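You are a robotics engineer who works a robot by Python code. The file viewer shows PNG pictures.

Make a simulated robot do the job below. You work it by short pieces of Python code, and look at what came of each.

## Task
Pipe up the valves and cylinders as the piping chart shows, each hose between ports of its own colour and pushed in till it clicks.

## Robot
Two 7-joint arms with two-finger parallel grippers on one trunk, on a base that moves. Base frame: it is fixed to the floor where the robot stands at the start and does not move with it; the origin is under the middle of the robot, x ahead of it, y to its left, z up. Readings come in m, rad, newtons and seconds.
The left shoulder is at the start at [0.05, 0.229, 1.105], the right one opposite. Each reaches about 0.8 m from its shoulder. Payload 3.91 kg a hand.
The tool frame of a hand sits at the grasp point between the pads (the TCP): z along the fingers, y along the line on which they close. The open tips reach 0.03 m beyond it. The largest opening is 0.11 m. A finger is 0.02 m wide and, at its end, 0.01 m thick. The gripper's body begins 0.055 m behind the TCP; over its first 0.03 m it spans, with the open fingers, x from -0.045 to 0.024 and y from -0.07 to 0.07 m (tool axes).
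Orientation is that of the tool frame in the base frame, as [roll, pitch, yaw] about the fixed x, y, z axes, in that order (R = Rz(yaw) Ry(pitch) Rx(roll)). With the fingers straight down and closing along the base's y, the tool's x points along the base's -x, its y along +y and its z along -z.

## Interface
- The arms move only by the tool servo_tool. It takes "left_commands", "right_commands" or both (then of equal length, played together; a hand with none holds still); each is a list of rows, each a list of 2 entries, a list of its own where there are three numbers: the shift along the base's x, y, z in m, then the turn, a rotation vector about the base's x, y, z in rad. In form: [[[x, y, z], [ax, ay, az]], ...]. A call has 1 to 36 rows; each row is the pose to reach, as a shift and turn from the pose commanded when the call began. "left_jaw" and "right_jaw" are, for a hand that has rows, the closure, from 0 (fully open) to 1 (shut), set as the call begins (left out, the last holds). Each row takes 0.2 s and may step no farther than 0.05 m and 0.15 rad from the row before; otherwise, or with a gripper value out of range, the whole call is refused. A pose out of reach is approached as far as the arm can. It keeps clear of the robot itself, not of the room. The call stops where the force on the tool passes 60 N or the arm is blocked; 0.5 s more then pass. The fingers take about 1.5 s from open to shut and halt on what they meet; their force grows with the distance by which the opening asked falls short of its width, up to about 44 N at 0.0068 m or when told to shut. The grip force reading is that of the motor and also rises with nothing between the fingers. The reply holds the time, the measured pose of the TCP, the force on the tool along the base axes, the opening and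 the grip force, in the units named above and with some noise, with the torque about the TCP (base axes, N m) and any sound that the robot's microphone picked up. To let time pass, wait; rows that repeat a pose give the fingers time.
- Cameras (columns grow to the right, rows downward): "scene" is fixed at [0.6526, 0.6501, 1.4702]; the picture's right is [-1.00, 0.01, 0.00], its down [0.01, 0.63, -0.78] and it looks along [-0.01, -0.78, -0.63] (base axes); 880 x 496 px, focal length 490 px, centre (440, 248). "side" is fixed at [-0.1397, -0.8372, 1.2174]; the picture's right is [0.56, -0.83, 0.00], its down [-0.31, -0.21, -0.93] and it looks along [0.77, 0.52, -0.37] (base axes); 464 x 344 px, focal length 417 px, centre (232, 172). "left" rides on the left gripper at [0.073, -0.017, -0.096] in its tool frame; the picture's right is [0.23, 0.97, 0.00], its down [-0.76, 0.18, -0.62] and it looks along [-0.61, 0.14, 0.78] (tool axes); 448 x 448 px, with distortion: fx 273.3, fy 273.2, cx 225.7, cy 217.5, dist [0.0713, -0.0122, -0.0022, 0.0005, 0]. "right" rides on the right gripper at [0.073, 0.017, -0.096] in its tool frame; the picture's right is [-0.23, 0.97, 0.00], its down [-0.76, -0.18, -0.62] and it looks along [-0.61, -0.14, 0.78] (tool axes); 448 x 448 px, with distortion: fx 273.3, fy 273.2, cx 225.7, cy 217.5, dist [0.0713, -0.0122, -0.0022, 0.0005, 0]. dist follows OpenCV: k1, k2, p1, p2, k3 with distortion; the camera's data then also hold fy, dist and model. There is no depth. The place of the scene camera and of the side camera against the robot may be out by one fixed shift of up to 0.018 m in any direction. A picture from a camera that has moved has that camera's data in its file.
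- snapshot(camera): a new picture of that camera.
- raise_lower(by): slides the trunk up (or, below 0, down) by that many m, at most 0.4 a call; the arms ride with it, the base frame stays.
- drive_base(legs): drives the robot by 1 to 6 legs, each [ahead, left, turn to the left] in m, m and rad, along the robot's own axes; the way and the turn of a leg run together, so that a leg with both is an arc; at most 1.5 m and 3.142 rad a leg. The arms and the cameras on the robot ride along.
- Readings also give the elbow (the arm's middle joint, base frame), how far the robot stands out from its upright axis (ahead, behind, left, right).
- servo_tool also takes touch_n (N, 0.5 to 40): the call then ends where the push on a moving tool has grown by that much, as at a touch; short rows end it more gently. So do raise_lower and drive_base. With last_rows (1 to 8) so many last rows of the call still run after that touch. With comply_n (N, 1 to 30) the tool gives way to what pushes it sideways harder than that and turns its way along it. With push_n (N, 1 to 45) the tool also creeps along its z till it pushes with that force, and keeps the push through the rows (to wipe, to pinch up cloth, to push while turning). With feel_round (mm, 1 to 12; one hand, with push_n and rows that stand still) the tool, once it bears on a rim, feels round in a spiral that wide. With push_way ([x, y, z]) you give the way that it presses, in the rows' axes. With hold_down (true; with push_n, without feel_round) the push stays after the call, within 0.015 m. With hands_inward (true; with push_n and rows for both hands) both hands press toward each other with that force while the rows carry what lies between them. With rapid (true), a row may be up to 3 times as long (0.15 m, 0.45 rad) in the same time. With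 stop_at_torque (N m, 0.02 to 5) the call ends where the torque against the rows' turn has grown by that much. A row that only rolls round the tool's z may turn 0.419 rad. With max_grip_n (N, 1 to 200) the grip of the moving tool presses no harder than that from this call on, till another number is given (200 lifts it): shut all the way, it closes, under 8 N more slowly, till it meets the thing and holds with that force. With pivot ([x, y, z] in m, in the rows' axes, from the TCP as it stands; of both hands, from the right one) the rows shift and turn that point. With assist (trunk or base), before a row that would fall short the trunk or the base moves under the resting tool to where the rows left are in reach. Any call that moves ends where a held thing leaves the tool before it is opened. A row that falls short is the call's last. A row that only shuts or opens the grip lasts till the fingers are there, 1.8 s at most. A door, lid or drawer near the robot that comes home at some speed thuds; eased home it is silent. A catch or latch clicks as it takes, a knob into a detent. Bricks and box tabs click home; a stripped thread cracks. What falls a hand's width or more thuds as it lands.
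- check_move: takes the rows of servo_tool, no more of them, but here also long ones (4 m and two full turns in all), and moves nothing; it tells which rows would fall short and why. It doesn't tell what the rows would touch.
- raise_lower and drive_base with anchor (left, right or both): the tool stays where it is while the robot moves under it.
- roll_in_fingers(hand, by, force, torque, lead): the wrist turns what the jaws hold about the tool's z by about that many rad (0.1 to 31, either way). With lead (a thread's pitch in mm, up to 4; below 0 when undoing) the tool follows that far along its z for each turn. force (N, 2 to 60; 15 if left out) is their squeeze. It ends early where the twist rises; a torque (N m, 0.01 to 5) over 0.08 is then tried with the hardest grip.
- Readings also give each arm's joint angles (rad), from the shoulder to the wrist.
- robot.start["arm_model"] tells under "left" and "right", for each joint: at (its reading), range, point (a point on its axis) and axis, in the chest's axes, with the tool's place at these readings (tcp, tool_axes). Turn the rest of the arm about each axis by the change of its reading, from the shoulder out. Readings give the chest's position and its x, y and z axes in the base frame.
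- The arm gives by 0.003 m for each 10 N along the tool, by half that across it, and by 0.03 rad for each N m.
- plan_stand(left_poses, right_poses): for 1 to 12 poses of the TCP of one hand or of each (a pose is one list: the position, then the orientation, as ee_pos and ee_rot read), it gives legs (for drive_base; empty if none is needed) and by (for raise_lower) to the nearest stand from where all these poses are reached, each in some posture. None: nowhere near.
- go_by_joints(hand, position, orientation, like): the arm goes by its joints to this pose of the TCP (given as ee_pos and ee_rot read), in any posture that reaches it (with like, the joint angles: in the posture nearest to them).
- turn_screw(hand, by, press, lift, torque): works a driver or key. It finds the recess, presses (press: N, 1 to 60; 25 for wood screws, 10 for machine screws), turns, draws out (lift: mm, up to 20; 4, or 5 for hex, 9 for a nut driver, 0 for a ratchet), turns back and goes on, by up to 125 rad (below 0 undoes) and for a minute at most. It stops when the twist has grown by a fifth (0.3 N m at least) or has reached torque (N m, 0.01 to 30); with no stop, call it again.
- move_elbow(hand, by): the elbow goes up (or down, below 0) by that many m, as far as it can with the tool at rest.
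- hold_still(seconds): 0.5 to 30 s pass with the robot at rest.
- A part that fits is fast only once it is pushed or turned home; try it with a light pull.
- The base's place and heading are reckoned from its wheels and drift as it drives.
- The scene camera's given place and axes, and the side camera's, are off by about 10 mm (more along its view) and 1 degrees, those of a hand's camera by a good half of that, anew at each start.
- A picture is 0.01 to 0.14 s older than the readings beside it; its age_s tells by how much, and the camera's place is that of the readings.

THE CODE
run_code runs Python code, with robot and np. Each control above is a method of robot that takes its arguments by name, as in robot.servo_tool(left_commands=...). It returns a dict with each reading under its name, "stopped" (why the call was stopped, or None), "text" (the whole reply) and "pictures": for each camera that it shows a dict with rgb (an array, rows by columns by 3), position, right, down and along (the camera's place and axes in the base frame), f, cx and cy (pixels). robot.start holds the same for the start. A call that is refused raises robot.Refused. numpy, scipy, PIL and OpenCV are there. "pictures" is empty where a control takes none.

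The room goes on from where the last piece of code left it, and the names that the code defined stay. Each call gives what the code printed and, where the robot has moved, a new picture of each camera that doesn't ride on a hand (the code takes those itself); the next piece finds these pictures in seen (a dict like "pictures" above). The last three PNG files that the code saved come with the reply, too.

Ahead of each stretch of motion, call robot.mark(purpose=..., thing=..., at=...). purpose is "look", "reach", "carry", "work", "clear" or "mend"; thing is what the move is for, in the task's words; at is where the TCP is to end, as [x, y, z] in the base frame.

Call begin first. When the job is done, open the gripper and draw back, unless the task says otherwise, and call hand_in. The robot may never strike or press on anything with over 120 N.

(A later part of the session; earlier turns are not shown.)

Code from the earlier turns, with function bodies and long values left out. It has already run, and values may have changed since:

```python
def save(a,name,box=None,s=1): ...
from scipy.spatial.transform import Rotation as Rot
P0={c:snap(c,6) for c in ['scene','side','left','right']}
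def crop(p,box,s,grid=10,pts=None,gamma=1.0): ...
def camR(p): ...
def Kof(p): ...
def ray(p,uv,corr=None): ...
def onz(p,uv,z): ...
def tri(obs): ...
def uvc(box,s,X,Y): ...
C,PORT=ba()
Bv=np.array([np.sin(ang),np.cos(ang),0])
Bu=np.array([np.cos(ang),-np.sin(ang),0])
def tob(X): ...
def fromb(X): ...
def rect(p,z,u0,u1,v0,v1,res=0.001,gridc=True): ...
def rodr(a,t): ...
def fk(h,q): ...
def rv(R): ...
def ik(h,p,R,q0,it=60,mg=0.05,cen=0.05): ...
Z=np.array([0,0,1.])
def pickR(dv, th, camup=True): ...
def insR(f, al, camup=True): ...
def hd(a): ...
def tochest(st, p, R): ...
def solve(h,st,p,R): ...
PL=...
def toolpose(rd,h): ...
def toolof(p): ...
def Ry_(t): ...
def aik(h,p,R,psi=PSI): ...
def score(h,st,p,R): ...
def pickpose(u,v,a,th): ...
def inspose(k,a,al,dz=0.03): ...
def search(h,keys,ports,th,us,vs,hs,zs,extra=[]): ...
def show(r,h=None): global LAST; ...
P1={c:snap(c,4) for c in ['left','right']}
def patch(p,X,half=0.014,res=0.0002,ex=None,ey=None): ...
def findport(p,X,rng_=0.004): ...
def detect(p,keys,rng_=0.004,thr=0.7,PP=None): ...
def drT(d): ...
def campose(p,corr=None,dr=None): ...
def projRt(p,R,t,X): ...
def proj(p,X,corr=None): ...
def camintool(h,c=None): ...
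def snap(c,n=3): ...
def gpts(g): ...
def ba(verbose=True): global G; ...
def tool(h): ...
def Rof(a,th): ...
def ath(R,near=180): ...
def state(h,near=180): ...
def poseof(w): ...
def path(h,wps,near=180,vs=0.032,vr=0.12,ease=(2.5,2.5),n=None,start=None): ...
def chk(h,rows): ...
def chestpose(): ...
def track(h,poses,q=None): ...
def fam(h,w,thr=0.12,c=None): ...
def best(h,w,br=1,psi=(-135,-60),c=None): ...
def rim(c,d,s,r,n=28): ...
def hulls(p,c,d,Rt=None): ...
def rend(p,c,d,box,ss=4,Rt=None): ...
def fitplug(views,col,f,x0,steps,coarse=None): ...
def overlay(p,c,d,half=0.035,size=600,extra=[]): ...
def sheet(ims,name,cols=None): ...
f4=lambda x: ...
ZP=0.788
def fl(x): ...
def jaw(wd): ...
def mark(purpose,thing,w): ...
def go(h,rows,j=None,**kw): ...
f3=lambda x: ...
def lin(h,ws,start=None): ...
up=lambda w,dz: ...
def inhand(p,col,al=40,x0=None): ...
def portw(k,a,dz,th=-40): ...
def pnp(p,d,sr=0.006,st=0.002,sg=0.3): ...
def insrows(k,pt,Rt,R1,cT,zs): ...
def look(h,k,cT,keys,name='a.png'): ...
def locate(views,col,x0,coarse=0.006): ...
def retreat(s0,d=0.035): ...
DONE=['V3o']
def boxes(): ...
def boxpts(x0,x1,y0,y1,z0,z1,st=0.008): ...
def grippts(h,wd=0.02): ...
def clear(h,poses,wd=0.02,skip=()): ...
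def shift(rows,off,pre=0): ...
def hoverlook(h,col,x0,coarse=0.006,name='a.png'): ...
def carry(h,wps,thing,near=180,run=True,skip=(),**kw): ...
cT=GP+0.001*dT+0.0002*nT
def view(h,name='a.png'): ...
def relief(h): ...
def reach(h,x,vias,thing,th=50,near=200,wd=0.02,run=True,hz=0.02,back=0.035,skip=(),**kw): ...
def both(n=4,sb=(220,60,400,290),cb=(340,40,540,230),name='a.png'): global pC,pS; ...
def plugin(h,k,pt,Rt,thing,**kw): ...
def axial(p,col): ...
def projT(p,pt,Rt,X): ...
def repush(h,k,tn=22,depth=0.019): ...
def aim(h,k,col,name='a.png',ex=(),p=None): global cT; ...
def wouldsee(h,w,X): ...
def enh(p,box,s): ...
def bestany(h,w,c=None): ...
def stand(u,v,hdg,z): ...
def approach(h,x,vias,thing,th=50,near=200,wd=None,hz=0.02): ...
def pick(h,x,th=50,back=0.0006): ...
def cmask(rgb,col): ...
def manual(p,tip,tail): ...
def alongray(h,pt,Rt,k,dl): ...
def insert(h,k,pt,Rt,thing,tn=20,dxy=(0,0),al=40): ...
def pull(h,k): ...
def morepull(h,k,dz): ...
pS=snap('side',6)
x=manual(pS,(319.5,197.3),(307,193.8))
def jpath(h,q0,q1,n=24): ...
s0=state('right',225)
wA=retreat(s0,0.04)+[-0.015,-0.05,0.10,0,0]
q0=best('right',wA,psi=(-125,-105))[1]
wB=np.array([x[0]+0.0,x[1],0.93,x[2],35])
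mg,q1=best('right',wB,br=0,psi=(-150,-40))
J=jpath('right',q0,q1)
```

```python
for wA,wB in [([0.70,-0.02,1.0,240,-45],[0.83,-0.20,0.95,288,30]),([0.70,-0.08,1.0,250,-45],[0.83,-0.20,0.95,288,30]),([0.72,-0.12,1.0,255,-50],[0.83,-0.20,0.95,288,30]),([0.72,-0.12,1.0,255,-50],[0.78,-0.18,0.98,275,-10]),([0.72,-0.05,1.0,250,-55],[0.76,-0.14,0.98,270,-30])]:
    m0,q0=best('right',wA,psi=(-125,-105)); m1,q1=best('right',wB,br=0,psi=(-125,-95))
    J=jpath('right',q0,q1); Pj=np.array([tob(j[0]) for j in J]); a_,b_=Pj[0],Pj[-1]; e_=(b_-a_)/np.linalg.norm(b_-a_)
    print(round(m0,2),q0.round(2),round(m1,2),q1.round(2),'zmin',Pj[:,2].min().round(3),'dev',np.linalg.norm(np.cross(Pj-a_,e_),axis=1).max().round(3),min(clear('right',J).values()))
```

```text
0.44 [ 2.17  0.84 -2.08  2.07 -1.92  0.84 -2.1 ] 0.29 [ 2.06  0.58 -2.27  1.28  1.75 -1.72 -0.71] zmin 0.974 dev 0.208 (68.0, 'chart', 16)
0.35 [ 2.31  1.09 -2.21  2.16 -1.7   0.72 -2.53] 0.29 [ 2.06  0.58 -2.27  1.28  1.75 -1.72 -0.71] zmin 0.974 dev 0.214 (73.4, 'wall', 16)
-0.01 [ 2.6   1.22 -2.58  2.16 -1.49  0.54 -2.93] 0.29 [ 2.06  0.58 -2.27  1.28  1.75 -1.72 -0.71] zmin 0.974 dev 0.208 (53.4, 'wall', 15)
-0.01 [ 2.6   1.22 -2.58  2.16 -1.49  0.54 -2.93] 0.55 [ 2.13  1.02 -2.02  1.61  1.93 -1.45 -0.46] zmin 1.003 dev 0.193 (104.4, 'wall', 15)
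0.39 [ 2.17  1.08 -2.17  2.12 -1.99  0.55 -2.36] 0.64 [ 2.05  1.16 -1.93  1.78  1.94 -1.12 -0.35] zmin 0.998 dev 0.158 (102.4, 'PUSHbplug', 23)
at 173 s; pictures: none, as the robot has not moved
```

```python
def byjoints(h,w,br,psi=(-125,-95)):
    mg,q=best(h,w,br=br,psi=psi); p_,R_=poseof(w)
    print('clear',min(clear(h,jpath(h,np.array(LAST[h+'_joint angles']),q)).values()))
    r=robot.go_by_joints(hand=h,position=fl(p_),orientation=fl(Rot.from_matrix(R_).as_euler('xyz')),like=fl(q)); show(r,h); return r
wA=[0.72,-0.05,1.0,250,-55]; wB=[0.76,-0.14,0.98,270,-30]
mark('clear','black hose, first end',wA)
r=go('right',[[[0,0,0.005],[0,0,0]],[[0,0,0.008],[0,0,0]]])
s0=state('right',225)
rows,poses=path('right',[retreat(s0,0.04),[0.725,0.12,0.965,232,-45],wA],near=225); rows=shift(rows,relief('right'),2); t=chk('right',rows); print(len(rows),t,clear('right',poses[2:],0.02,skip=('AIR','AIRplug')))
if t.startswith('every'):
    r=go('right',rows,jaw(0.021))
    mark('reach','black hose, second end',np.r_[x[:2],ZP+0.02,x[2],50])
    r=byjoints('right',wB,0)
    pS=snap('side',4); p=snap('right',3)
    sheet([crop(pS,(230,130,350,230),6),crop(p,(0,0,448,448),600/448,grid=20,pts=proj(p,f3(x)[0]))],'a.png')
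```

```text
t 173.4 stop: None | b [0.7383 0.203  0.8638] F [-0.8, 1.9, 1.7] w 0.0097 43.8 q [1.518, -0.037, -1.813, 0.777, -1.997, 0.867, -2.201]
    right joints allow a turn about the tool's z of : [5.585, -0.698]
16 every row is in reach {'body': (81.4, 'knob', 0), 'cam': (68.0, 'V1b', 0), 'wrist': (122.1, 'LIFTo', 0), 'fing': (54.7, 'air', 0)}
t 177.2 stop: None | b [ 0.7103 -0.072   1.0107] F [-0.8, -0.1, -0.5] w 0.0212 0.0 q [1.854, 1.145, -1.785, 2.138, -1.988, 0.71, -2.457]
    right joints allow a turn about the tool's z of : [5.585, -0.524]
clear (102.4, 'PUSHbplug', 23)
t 182.7 stop: None | b [ 0.7602 -0.1556  0.9997] F [-0.2, 0.3, 0.8] w 0.0212 0.0 q [2.007, 1.173, -1.873, 1.791, 1.923, -1.14, -0.34]
at 183 s; pictures: scene, side, a.png
```

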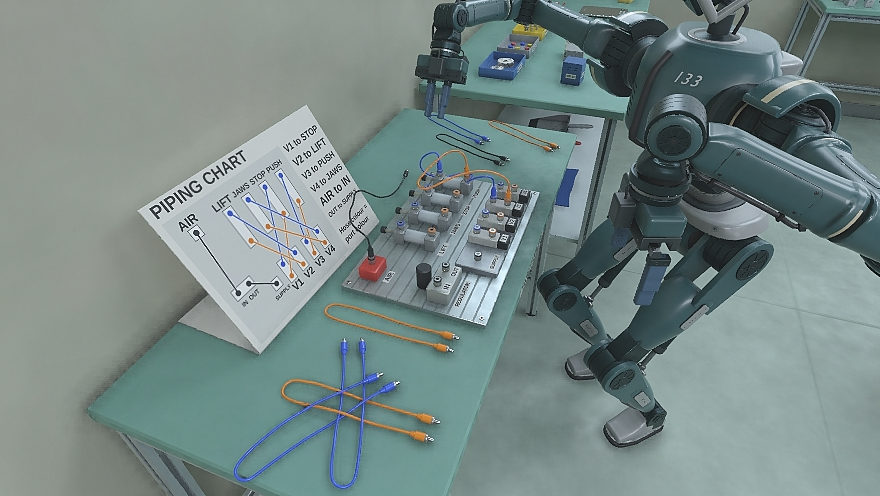

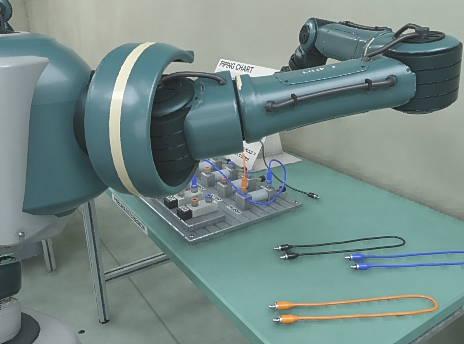

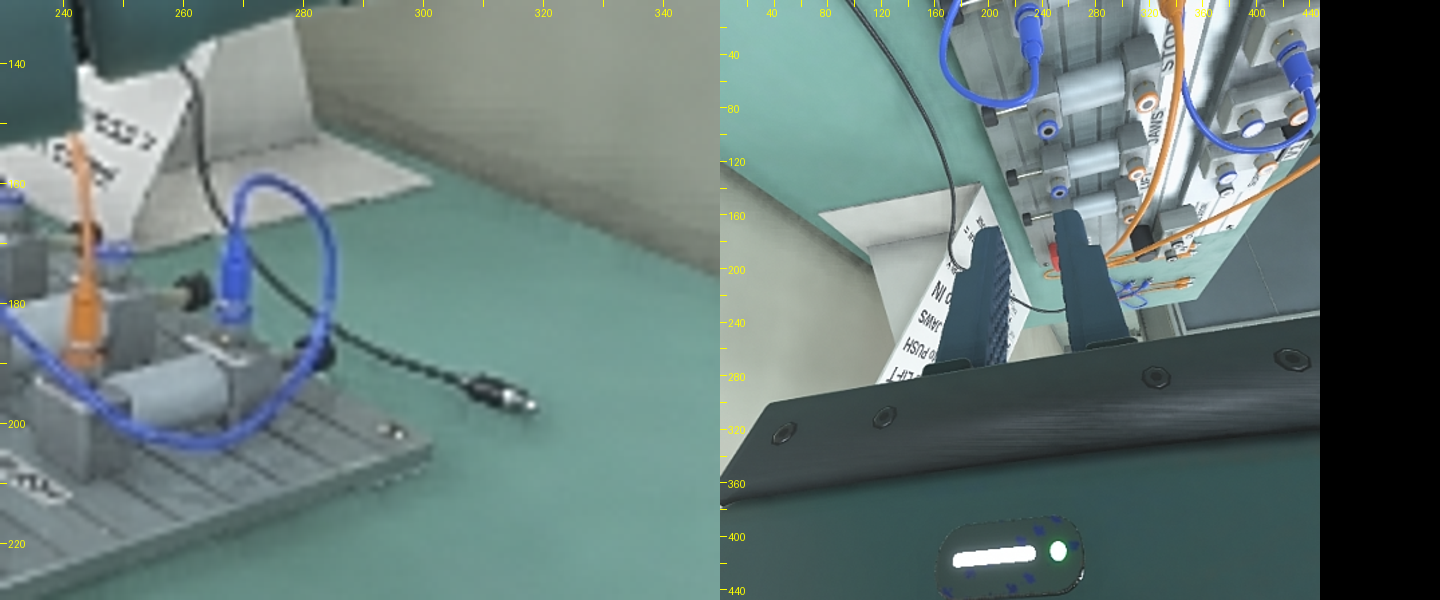

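```python
pC=snap('scene',4); x=locate([pS,pC],'k',x,0.003) if False else x
if approach('right',x,[[0.845,-0.185,0.885,286,32]],'black hose, second end',near=270):
    p,x2=hoverlook('right','k',x)
```

```text
15 every row is in reach 
path {'body': (17.1, 'PUSH', 14), 'cam': (89.0, 'PUSHbplug', 14), 'wrist': (37.9, 'STOPb', 14), 'fing': (21.2, 'PUSHrod', 14)} 
pick {'body': (8.8, 'PUSHrod', 0), 'cam': (75.2, 'PUSHbplug', 0), 'wrist': (25.8, 'STOP', 0), 'fing': (13.4, 'PUSHrod', 0)}
t 186.2 stop: None | b [ 0.8483 -0.1597  0.8297] F [0.6, -0.8, 0.6] w 0.0212 0.0 q [1.583, 0.257, -2.278, 0.801, 1.504, -1.742, -0.726]
    right joints allow a turn about the tool's z of : [3.665, -2.269]
plug [  0.8573  -0.1689 283.4895] 0.45
hand [  0.8559  -0.1751   0.8073 288.6995  49.9997]
at 186 s; pictures: scene, side, a.png
```

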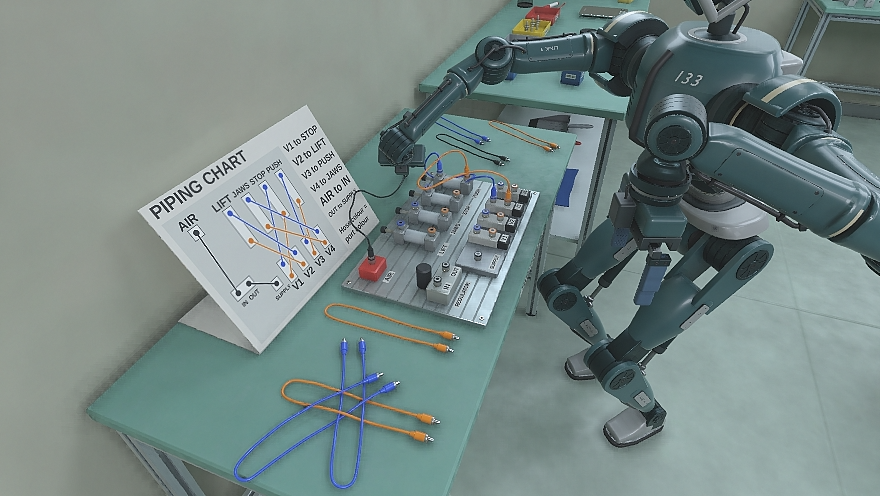

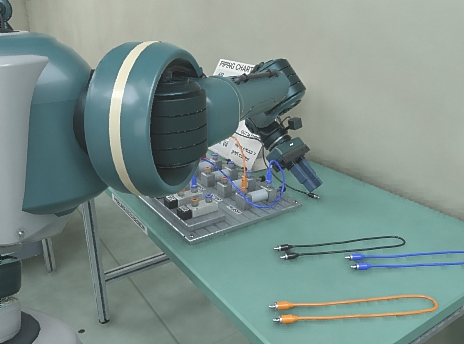

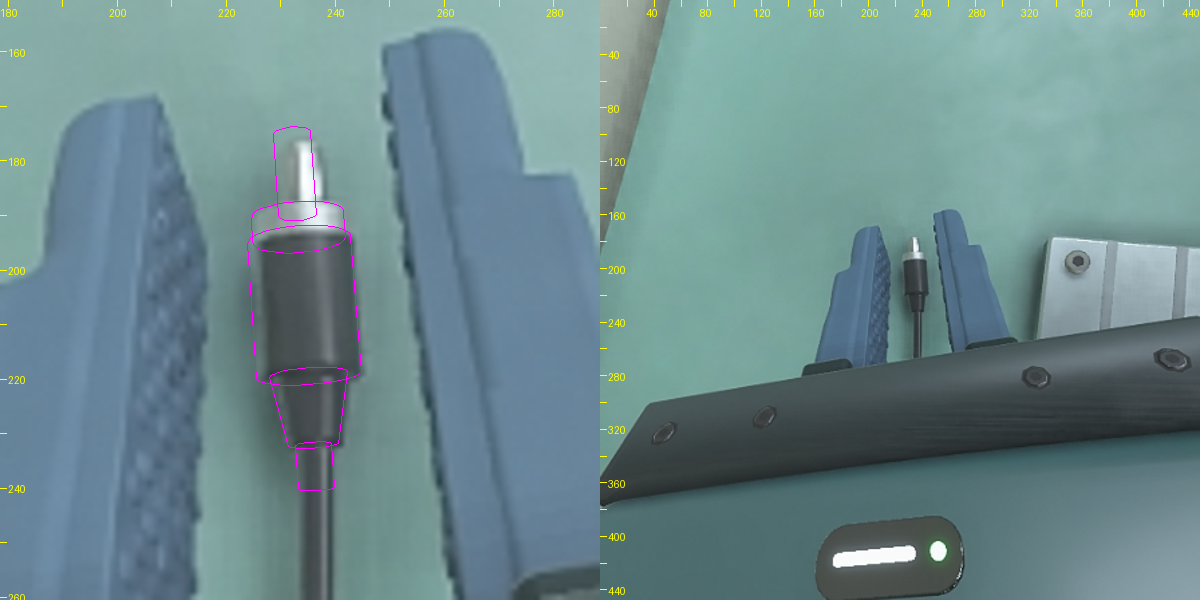

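```python
x=manual(p,(233.8,175.6),(236.7,232)); x[2]%=360
print([(a,round(float(best('right',portw('IN',a,0.012),br=0)[0]),2),min(clear('right',[poseof(portw('IN',a,0.012))],0.02,skip=('IN','reg')).values())) for a in (215,230,245,260)])
if pick('right',x):
    wT=portw('IN',232,0.036); s=state('right',x[2])
    if carry('right',[s+[-0.002,-0.003,0.05,0,-6],[0.80,-0.12,0.97,272,5],[0.68,0.08,0.99,248,-32],up(wT,0.025)+[0.004,-0.015,0,0,0],wT],'black hose, second end, to IN',near=x[2]):
        p,pt,Rt,d=aim('right','IN','k')
```

```text
manual [  0.8565  -0.1687 -77.5215] 0.03649216279795012
[(215, 0.19, (4.0, 'knob', 0)), (230, 0.32, (1.1, 'knob', 0)), (245, 0.42, (1.0, 'knob', 0)), (260, 0.49, (0.5, 'knob', 0))]
t 189.2 stop: stopped in row 11 (right hand): the force on the tool changed by as much as was asked; the commanded pose now lies on the row's line, as far along as the tool got | b [ 0.8512 -0.1534  0.8074] F [-0.3, -0.3, 1.3] w 0.0212 0.1 q [1.443, 0.133, -2.25, 0.456, 1.52, -1.77, -0.81]
    right joints allow a turn about the tool's z of : [3.84, -2.094]
    stopped in row 11 (right hand) : the force on the tool changed by as much as was asked; the commanded pose now lies on the row's line, as far along as the tool got
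at [  0.8567  -0.1679   0.7876 282.4477  50.0688]
t 190.4 stop: None | b [ 0.8511 -0.1534  0.8075] F [-0.3, 0.0, -0.7] w 0.0103 44.0 q [1.443, 0.133, -2.25, 0.457, 1.52, -1.77, -0.81]
    left_mean force : [0.21, -0.04, 0.26]
    right_mean force : [0.42, 0.46, 0.32]
    right joints allow a turn about the tool's z of : [3.84, -2.094]
25 every row is in reach {'body': (39.9, 'PUSHbplug', 0), 'cam': (69.2, 'V1', 22), 'wrist': (76.2, 'chart', 0), 'fing': (17.6, 'knob', 22)}
t 195.8 stop: None | b [0.5916 0.217  0.8898] F [-0.1, 0.3, 0.6] w 0.0103 44.2 q [1.717, -0.115, -1.969, 1.173, 1.168, -0.944, 1.307]
    right joints allow a turn about the tool's z of : [2.443, -4.363]
['OUT', 'IN'] rms 0.04 rot [ 0.9557 -0.6584 -1.0085] shift [-0.0207 -3.1051  0.1273] sd [0.8064 0.2903 0.5354] 
axial 0.6 plug-port mm [-0.3355 -0.7383 32.5601] [231.8 -40.1]
at 196 s; pictures: scene, side, a.png
```

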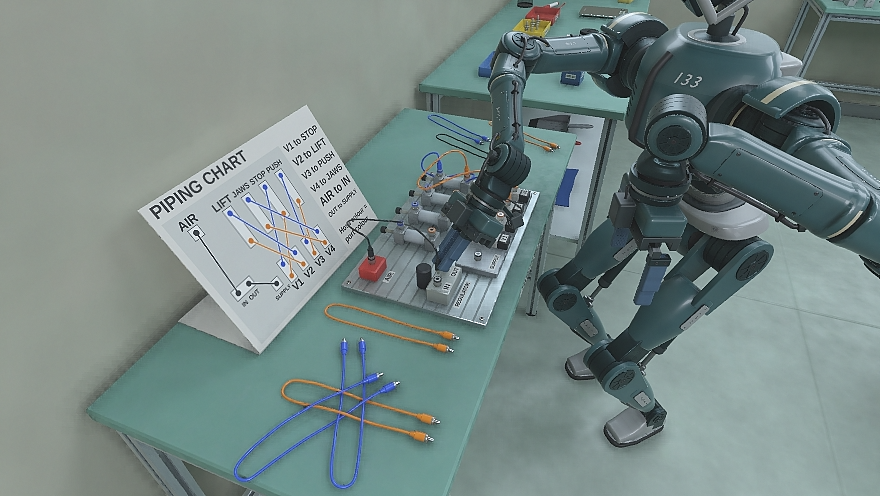

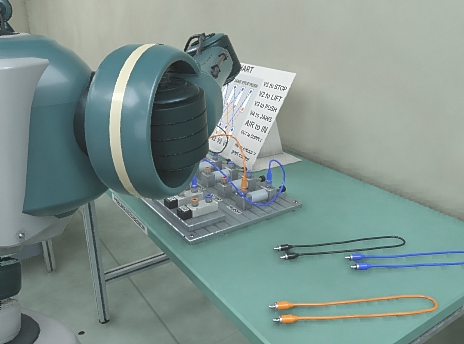

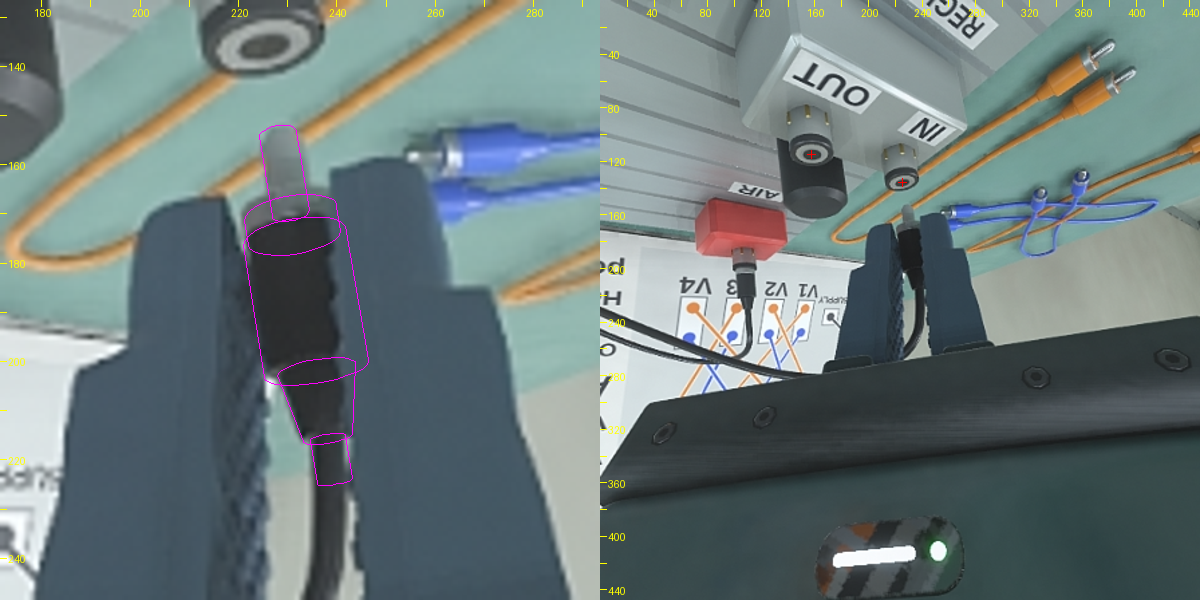

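```python
Kn=tri([(P0['scene'],uvc((340,160),6.5,544,700)),(P0['side'],uvc((100,130),6.5,415,131)),(P0['left'],uvc((0,80),4,747,724)),(P1['left'],uvc((40,20),3.8,811,806))]); print(tob(Kn))
circ=np.array([Kn+0.013*(np.cos(t)*Bu+np.sin(t)*Bv) for t in np.linspace(0,6.28,16,endpoint=False)])
sheet([crop(p,(110,80,250,190),6,pts=projT(p,pt,Rt,circ),gamma=.6),crop(P0['scene'],(405,250,455,300),12,pts=proj(P0['scene'],circ))],'a.png')
def knobgap(h,w,wd=0.021):
    p_,R_=poseof(w); Y=p_+grippts(h,wd)['fing']@R_.T; dr=np.linalg.norm((Y-Kn)[:,:2],axis=1)-0.014; dz=Y[:,2]-Kn[2]
    return round(float((np.hypot(np.maximum(dr,0),np.maximum(dz,0))).min()*1000),1)
print([(k,a,knobgap('right',portw(k,a,0.011))) for k in('IN','OUT') for a in (200,215,232,250)])
```

```text
[0.6415 0.2082 0.8377]
[('IN', 200, 17.4), ('IN', 215, 14.7), ('IN', 232, 11.2), ('IN', 250, 7.6), ('OUT', 200, 25.6), ('OUT', 215, 26.3), ('OUT', 232, 23.3), ('OUT', 250, 18.7)]
at 196 s; pictures: a.png
```

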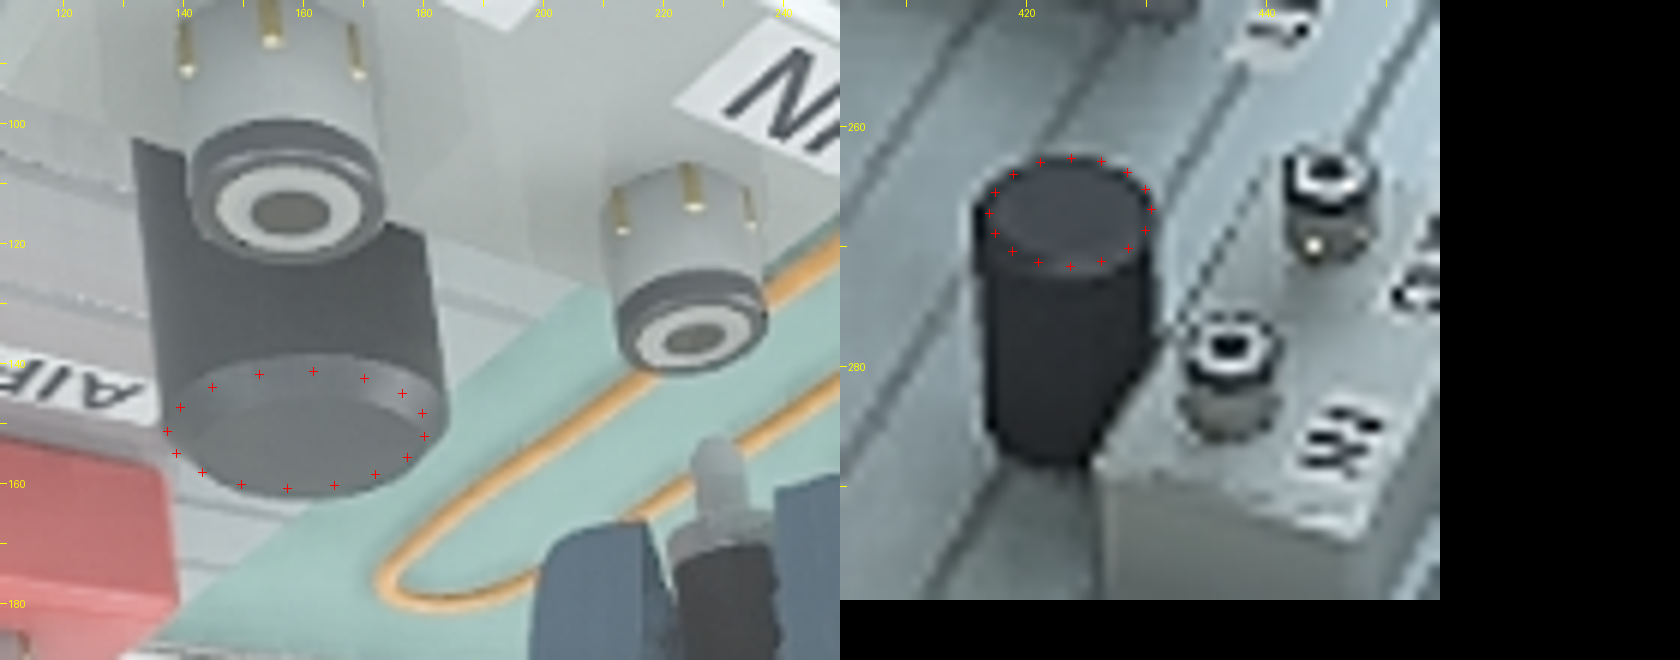

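```python
_boxes=boxes
def boxes(): return [b if b[0]!='knob' else ('knob',.628,.655,.195,.222,.840) for b in _boxes()]
ok=plugin('right','IN',pt,Rt,'black hose, second end, into IN')
p=view('right')
pS=snap('side',6); pC=snap('scene',6)
rect(pS,ZP,0.48,0.95,-0.56,-0.2,0.0005).save('b.png')
```

```text
t 199.2 stop: stopped in row 14 (right hand): the force on the tool changed by as much as was asked; the commanded pose now lies on the row's line, as far along as the tool got | b [0.5913 0.2178 0.8668] F [-0.7, -1.3, 4.0] w 0.0105 44.5 q [1.669, -0.127, -1.983, 1.154, 1.107, -0.932, 1.335]
    right joints allow a turn about the tool's z of : [2.443, -4.363]
    heard : snap
    stopped in row 14 (right hand) : the force on the tool changed by as much as was asked; the commanded pose now lies on the row's line, as far along as the tool got
height over port about 10.7 F [-0.1745 -1.4661  4.    ]
t 200.1 stop: None | b [0.5918 0.2179 0.867 ] F [1.3, 2.5, -5.7] w 0.0105 43.4 q [1.669, -0.122, -1.976, 1.155, 1.119, -0.93, 1.323]
    left_mean force : [0.05, 0.47, 0.18]
    right_mean force : [1.99, 3.04, -4.41]
    right joints allow a turn about the tool's z of : [2.443, -4.363]
HOLDS [1.99, 3.04, -4.41] rose 0.2
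at 200 s; pictures: scene, side, a.png, b.png
```

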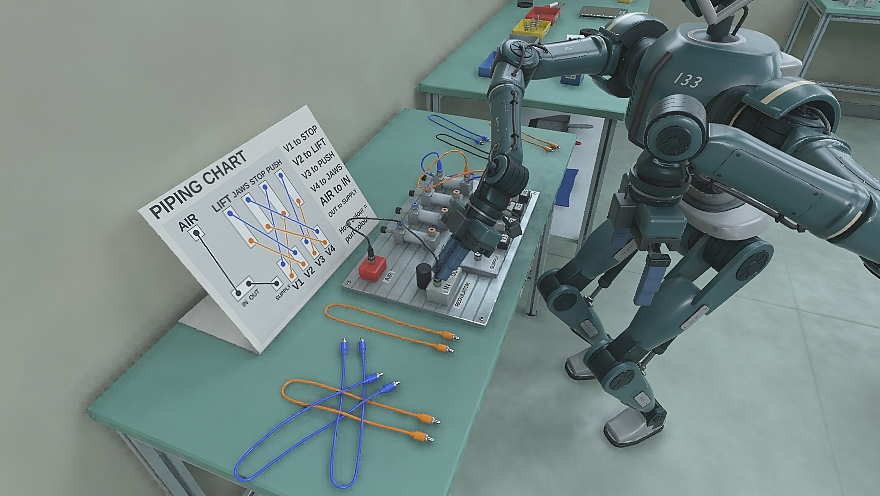

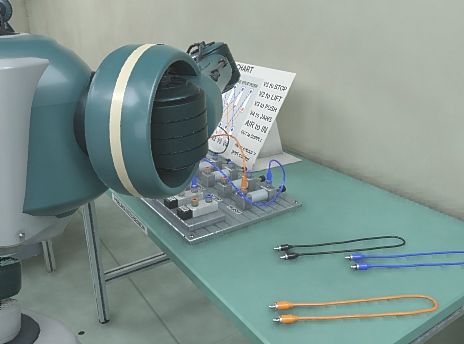

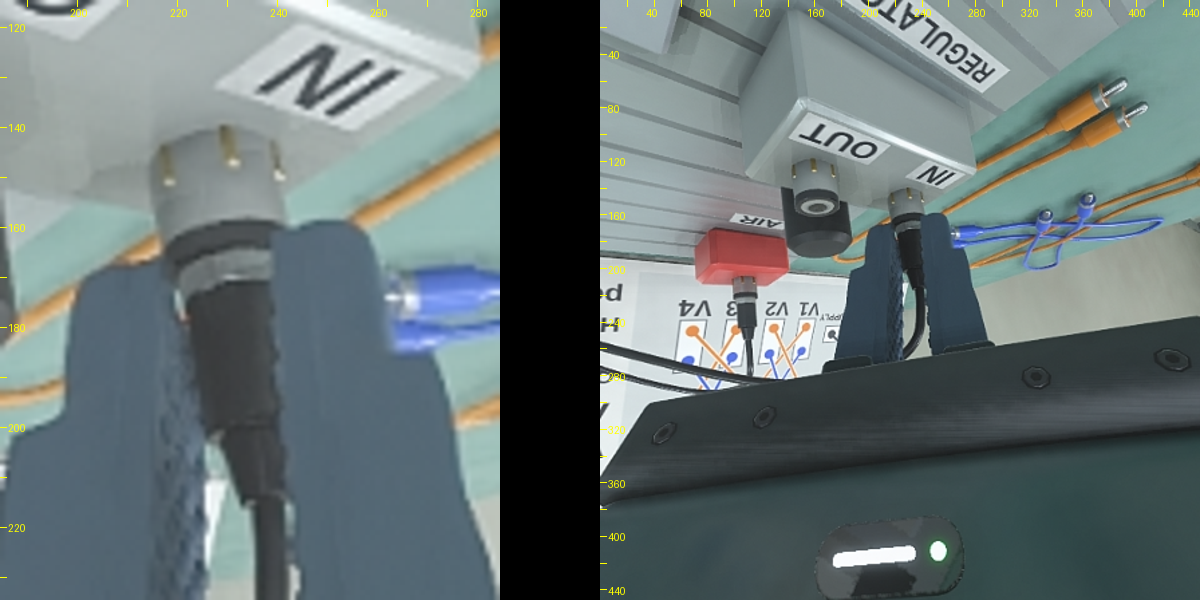

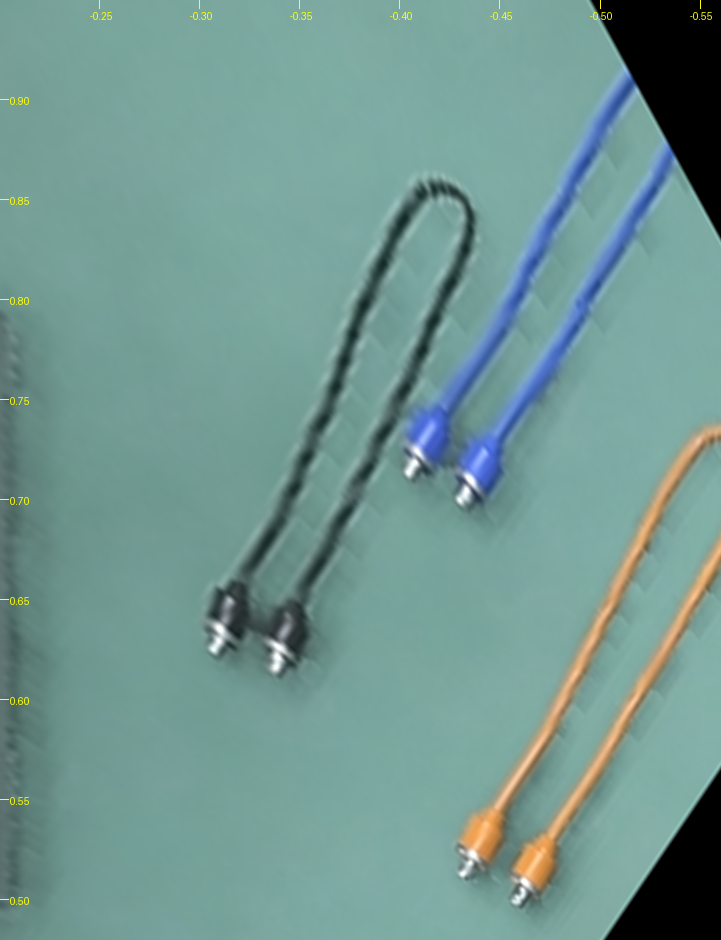

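```python
PL['K1a']=np.array([0.643,-0.314,153.]); PL['K1b']=np.array([0.634,-0.345,153.])
PL['O4a']=locate([pS],'o',(0.532,-0.442,152),0.003); PL['O4b']=locate([pS],'o',(0.518,-0.468,152),0.003)
c,Rc=chestpose(); print(c)
T={k:np.r_[PL[k][:2],ZP,PL[k][2],50] for k in('K1a','B4a','B4b','O4a','O4b')}
T['K1end']=[0.55,-0.29,ZP,270,50]; T['Oend']=[0.5,-0.42,ZP,225,50]; T['Bend']=[0.70,-0.42,ZP,200,50]
for k,As in [('SUPPLY',(200,220,240)),('OUT',(215,235)),('V4b',(180,200,230,260)),('V4o',(170,200,230,260)),('JAWSb',(180,210,240,270)),('JAWSo',(180,210,240,270))]:
    for a in As: T[k+str(a)]=portw(k,a,0.012)
for k,w in T.items():
    print(k.ljust(10),[[round(float(best('right',w,br=br,psi=(-150,-40),c=(c+dz*Z,Rc))[0]),2) for dz in (0,0.04,0.08)] for br in(0,1)],min(clear('right',[poseof(w)],0.02,skip=(k[:-3],)).values()))
```

```text
plug [  0.5305  -0.4408 149.0982] 1.1
plug [  0.5167  -0.4671 149.529 ] 1.17
[ 0.0966 -0.2954  1.0844]
K1a        [[0.57, 0.6, 0.64], [0.62, 0.69, 0.74]] (26.4, 'table', 0)
B4a        [[0.34, 0.38, 0.41], [0.34, 0.41, 0.44]] (26.4, 'table', 0)
B4b        [[0.34, 0.4, 0.41], [0.34, 0.4, 0.43]] (26.4, 'table', 0)
O4a        [[0.16, 0.22, 0.28], [0.16, 0.22, 0.28]] (26.4, 'table', 0)
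O4b        [[0.09, 0.16, 0.22], [0.09, 0.16, 0.22]] (26.4, 'table', 0)
K1end      [[0.28, 0.3, 0.33], [0.28, 0.3, 0.33]] (14.6, 'board', 0)
Oend       [[0.24, 0.33, 0.43], [0.24, 0.33, 0.43]] (26.4, 'table', 0)
Bend       [[0.2, 0.27, 0.34], [0.2, 0.21, 0.19]] (26.4, 'table', 0)
SUPPLY200  [[0.36, 0.36, 0.36], [0.36, 0.36, 0.35]] (15.3, 'manifold', 0)
SUPPLY220  [[0.53, 0.53, 0.53], [0.5, 0.47, 0.42]] (14.0, 'V1', 0)
SUPPLY240  [[0.69, 0.68, 0.68], [0.54, 0.46, 0.37]] (15.1, 'V1', 0)
OUT215     [[0.35, 0.34, 0.33], [0.35, 0.34, 0.32]] (11.8, 'reg', 0)
OUT235     [[0.51, 0.5, 0.48], [0.51, 0.49, 0.46]] (11.8, 'reg', 0)
V4b180     [[0.18, 0.22, 0.29], [0.18, 0.22, 0.29]] (11.2, 'V4', 0)
V4b200     [[0.02, 0.08, 0.15], [0.02, 0.08, 0.15]] (10.5, 'V4o', 0)
V4b230     [[-0.09, -0.03, 0.05], [-0.09, -0.03, -0.06]] (5.2, 'V4o', 0)
V4b260     [[0.01, 0.06, 0.14], [0.01, 0.06, 0.14]] (5.6, 'V4o', 0)
V4o170     [[0.13, 0.13, 0.13], [0.24, 0.29, 0.32]] (11.2, 'V4', 0)
V4o200     [[-0.01, 0.05, 0.12], [-0.01, 0.05, 0.12]] (11.2, 'V4', 0)
V4o230     [[-0.15, -0.08, 0.0], [-0.15, -0.08, -0.07]] (11.2, 'V4', 0)
V4o260     [[-0.08, -0.02, 0.06], [-0.08, -0.02, 0.06]] (9.2, 'V4b', 0)
JAWSb180   [[0.56, 0.57, 0.58], [0.56, 0.57, 0.58]] (11.2, 'JAWS', 0)
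JAWSb210   [[0.75, 0.77, 0.8], [0.6, 0.52, 0.46]] (7.1, 'V3bplug', 0)
JAWSb240   [[0.73, 0.77, 0.83], [0.7, 0.61, 0.5]] (9.0, 'PUSHoplug', 0)
JAWSb270   [[0.93, 0.97, 1.02], [0.25, 0.28, 0.34]] (-2.6, 'PUSHbplug', 0)
JAWSo180   [[0.5, 0.49, 0.51], [0.5, 0.49, 0.51]] (11.3, 'JAWS', 0)
JAWSo210   [[0.59, 0.64, 0.68], [0.57, 0.5, 0.43]] (6.8, 'V3oplug', 0)
JAWSo240   [[0.53, 0.57, 0.63], [0.53, 0.44, 0.33]] (11.3, 'JAWS', 0)
JAWSo270   [[0.67, 0.71, 0.77], [0.13, 0.23, 0.29]] (-2.5, 'PUSHoplug', 0)
at 200 s; pictures: none, as the robot has not moved
```

```python
s0=state('right',232); wA=retreat(s0,0.04)
mark('clear','black hose, second end',wA)
rows,poses=path('right',[wA],near=232,ease=(1.5,1.5)); r=go('right',shift(rows,relief('right'),2),jaw(0.02))
x=PL['K1a']; mark('reach','second black hose, first end',np.r_[x[:2],ZP+0.02,x[2],50])
r=robot.raise_lower(by=0.10); show(r,'right')
if approach('right',x,[[0.58,-0.02,1.0,205,-10],[0.625,-0.27,0.90,165,35]],'second black hose, first end',near=232):
    p,x2=hoverlook('right','k',x)
```

```text
t 201.5 stop: None | b [0.5766 0.1978 0.8999] F [-0.1, -0.3, -0.6] w 0.0205 0.1 q [1.745, -0.066, -1.934, 1.311, 1.126, -1.014, 1.374]
    right joints allow a turn about the tool's z of : [2.443, -4.363]
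t 203.3 stop: None | b [0.5751 0.1981 0.9979] F [0.7, 0.2, 0.6] w 0.0205 0.0 q [1.758, -0.075, -1.953, 1.307, 1.143, -0.998, 1.379]
22 every row is in reach 
path {'body': (46.4, 'table', 21), 'cam': (152.6, 'table', 21), 'wrist': (84.3, 'table', 21), 'fing': (95.5, 'board', 21)} 
pick {'body': (26.4, 'table', 0), 'cam': (132.6, 'table', 0), 'wrist': (64.3, 'table', 0), 'fing': (92.9, 'board', 0)}
t 208.1 stop: None | b [ 0.6563 -0.3245  0.8302] F [-0.5, -0.4, -0.4] w 0.0205 0.0 q [1.311, 1.288, -2.04, 1.525, 2.443, -1.229, 0.913]
    right joints allow a turn about the tool's z of : [2.094, -4.014]
plug [  0.6401  -0.3123 157.6731] 0.36
hand [  0.6395  -0.3155   0.8105 152.7184  49.8438]
at 208 s; pictures: scene, side, a.png
```

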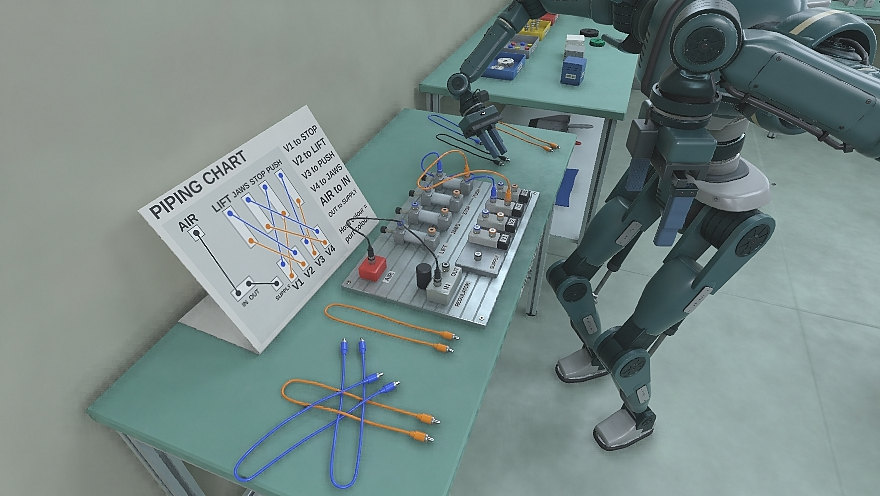

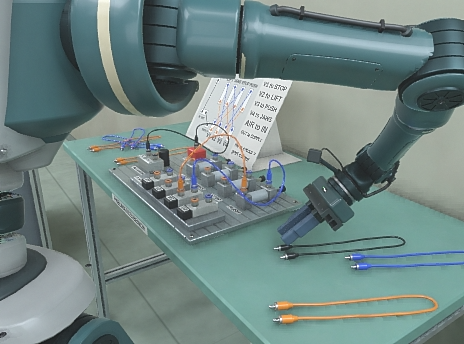

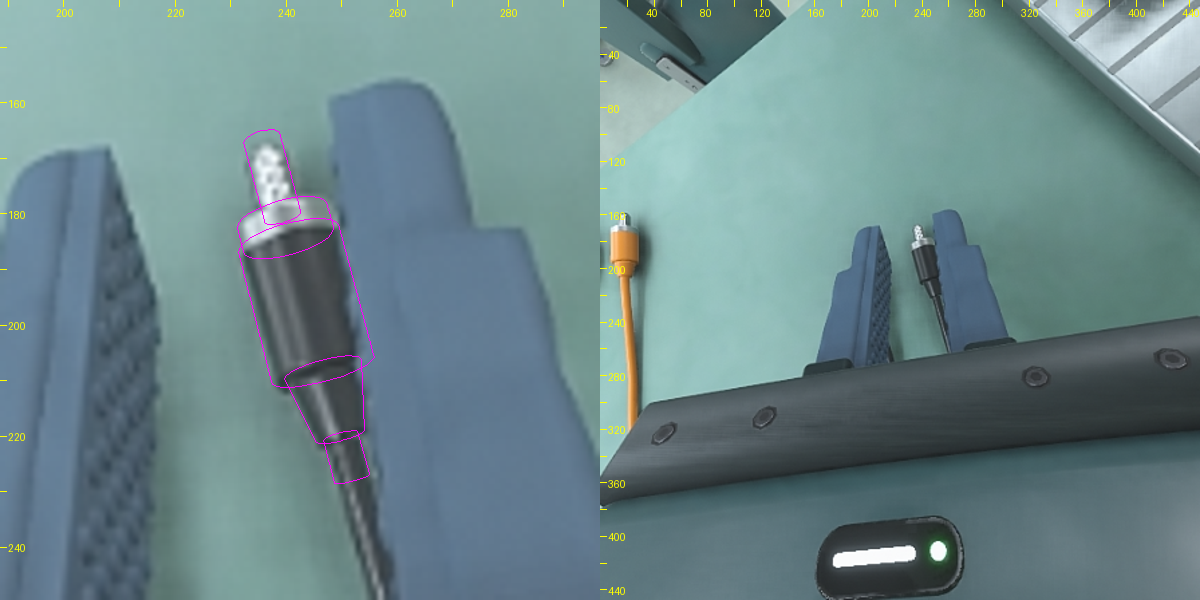

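```python
x=x2
if pick('right',x,back=0.0012):
    wT=portw('SUPPLY',222,0.04); s=state('right',x[2])
    if carry('right',[s+[-0.02,0.005,0.018,2,-2],[0.545,-0.285,0.83,170,42],[0.52,-0.14,0.935,188,15],[0.535,0.03,0.93,210,-25],up(wT,0.02)+[-0.003,-0.008,0,-1,1],wT],'second black hose, first end, to SUPPLY',near=x[2]):
        p,pt,Rt,d=aim('right','SUPPLY','k')
```

```text
t 210.6 stop: stopped in row 10 (right hand): the force on the tool changed by as much as was asked; the commanded pose now lies on the row's line, as far along as the tool got | b [ 0.6568 -0.3173  0.807 ] F [0.2, 0.3, -0.3] w 0.0205 0.1 q [1.251, 1.194, -2.032, 1.433, 2.442, -1.253, 0.831]
    right joints allow a turn about the tool's z of : [2.269, -3.84]
    stopped in row 10 (right hand) : the force on the tool changed by as much as was asked; the commanded pose now lies on the row's line, as far along as the tool got
at [  0.6399  -0.3131   0.7866 157.991   49.9585]
t 211.5 stop: None | b [ 0.6583 -0.3184  0.8084] F [-0.2, 0.0, -0.5] w 0.01 44.0 q [1.253, 1.196, -2.03, 1.429, 2.442, -1.258, 0.829]
    left_mean force : [-0.2, 0.2, 0.18]
    right_mean force : [-0.15, 0.31, 0.39]
    right joints allow a turn about the tool's z of : [2.269, -3.84]
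23 every row is in reach {'body': (59.9, 'table', 0), 'cam': (81.7, 'V2', 20), 'wrist': (100.3, 'table', 0), 'fing': (28.5, 'SUPPLY', 20)}
t 216.6 stop: None | b [0.5518 0.0985 0.8783] F [-0.3, 0.2, 0.4] w 0.01 44.3 q [1.63, -0.017, -2.178, 1.637, 0.794, -1.105, 1.993]
    right joints allow a turn about the tool's z of : [2.269, -5.236]
['JAWSo', 'LIFTo', 'V1b', 'V1o', 'SUPPLY'] rms 0.13 rot [ 2.3431 -1.8689 -3.4175] shift [-1.7564 -1.1134  0.5823] sd [0.3626 0.1289 0.256 ] 
axial -2.1 plug-port mm [ 3.8206 -3.7408 42.4811] [221.8 -40.2]
at 217 s; pictures: scene, side, a.png
```

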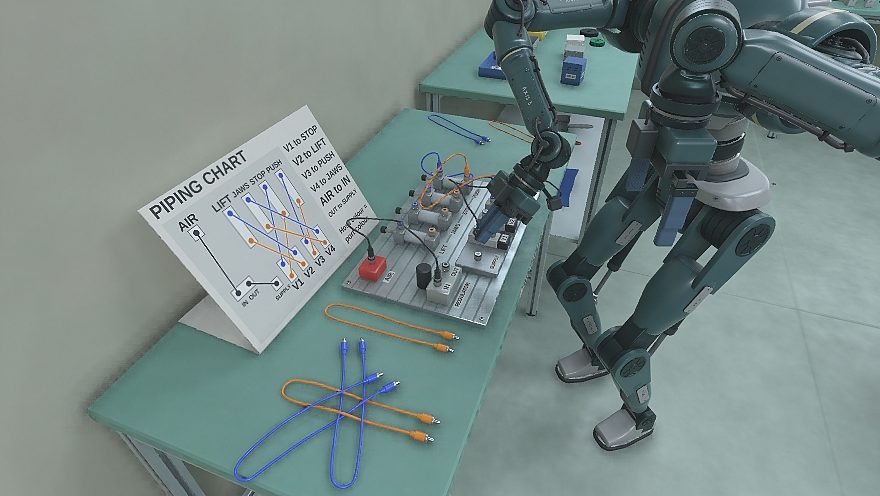

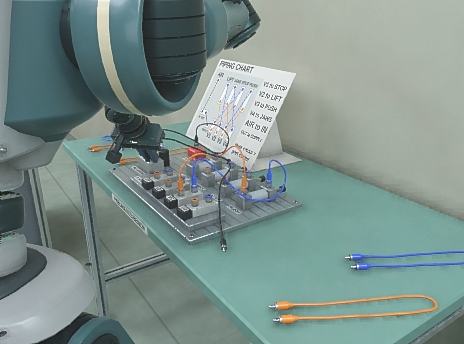

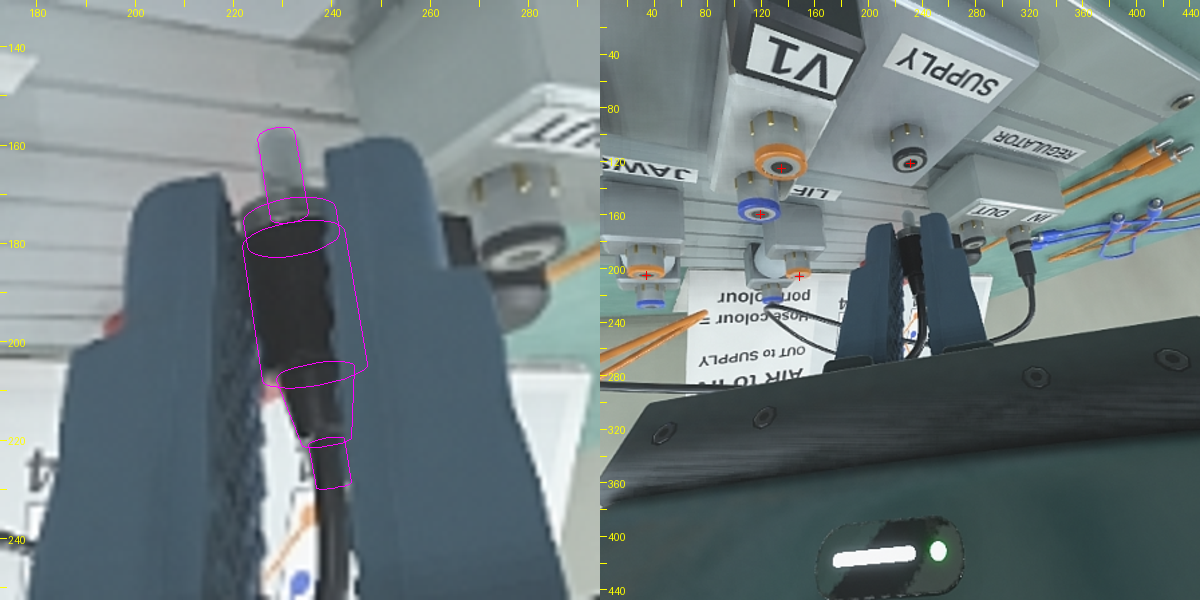

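```python
def lower(h,k,pt,Rt,z=0.027):
    a,_=ath(Rt); R1=Rof(a,-40); z0=(pt+Rt@cT-PORT[k])[2]
    n=max(2,int(np.ceil((z0-z)/0.005))); rows=insrows(k,pt,Rt,R1,cT,list(np.linspace(z0,z,n+1)[1:]))
    f=min(1,1/max(1,n-1)); rows[0][0][0]*=0.6; rows[0][0][1]*=0.6
    return go(h,rows)
mark('work','second black hose, first end, into SUPPLY',portw('SUPPLY',222,0.012))
lower('right','SUPPLY',pt,Rt)
p,pt,Rt,d=aim('right','SUPPLY','k')
if np.linalg.norm((pt+Rt@cT-PORT['SUPPLY'])[:2])<0.003:
    ok=plugin('right','SUPPLY',pt,Rt,'second black hose, first end, into SUPPLY')
    p=view('right','b.png')
```

```text
t 218.1 stop: None | b [0.5478 0.1039 0.8601] F [-0.1, -0.5, 0.2] w 0.01 44.0 q [1.599, -0.056, -2.204, 1.588, 0.787, -1.091, 2.004]
    right joints allow a turn about the tool's z of : [2.094, -5.236]
TARGET NOT SEEN
['V1b', 'V1o'] rms 0.09 rot [-1.8015 -3.1509  1.2926] shift [-0.6068 -1.265   1.1209] sd [1.5943 0.2625 0.7411] 
axial -2.0 plug-port mm [ 1.0221  0.5834 24.4738] [222.1 -40. ]
t 221.2 stop: stopped in row 13 (right hand): the force on the tool changed by as much as was asked; the commanded pose now lies on the row's line, as far along as the tool got | b [0.5476 0.1029 0.8464] F [-0.2, -1.1, 4.1] w 0.01 43.9 q [1.552, -0.065, -2.217, 1.56, 0.733, -1.101, 2.028]
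    right joints allow a turn about the tool's z of : [2.094, -5.236]
    heard : snap
    stopped in row 13 (right hand) : the force on the tool changed by as much as was asked; the commanded pose now lies on the row's line, as far along as the tool got
height over port about 11.6 F [ 0.2173 -1.0967  4.1   ]
t 222.0 stop: None | b [0.5469 0.1026 0.8457] F [4.7, 2.0, -5.2] w 0.01 44.0 q [1.557, -0.058, -2.21, 1.56, 0.757, -1.087, 2.0]
    left_mean force : [0.22, 0.24, -0.51]
    right_mean force : [4.89, 2.04, -6.27]
    right joints allow a turn about the tool's z of : [2.094, -5.236]
HOLDS [4.89, 2.04, -6.27] rose -0.7
at 222 s; pictures: scene, side, a.png, b.png
```

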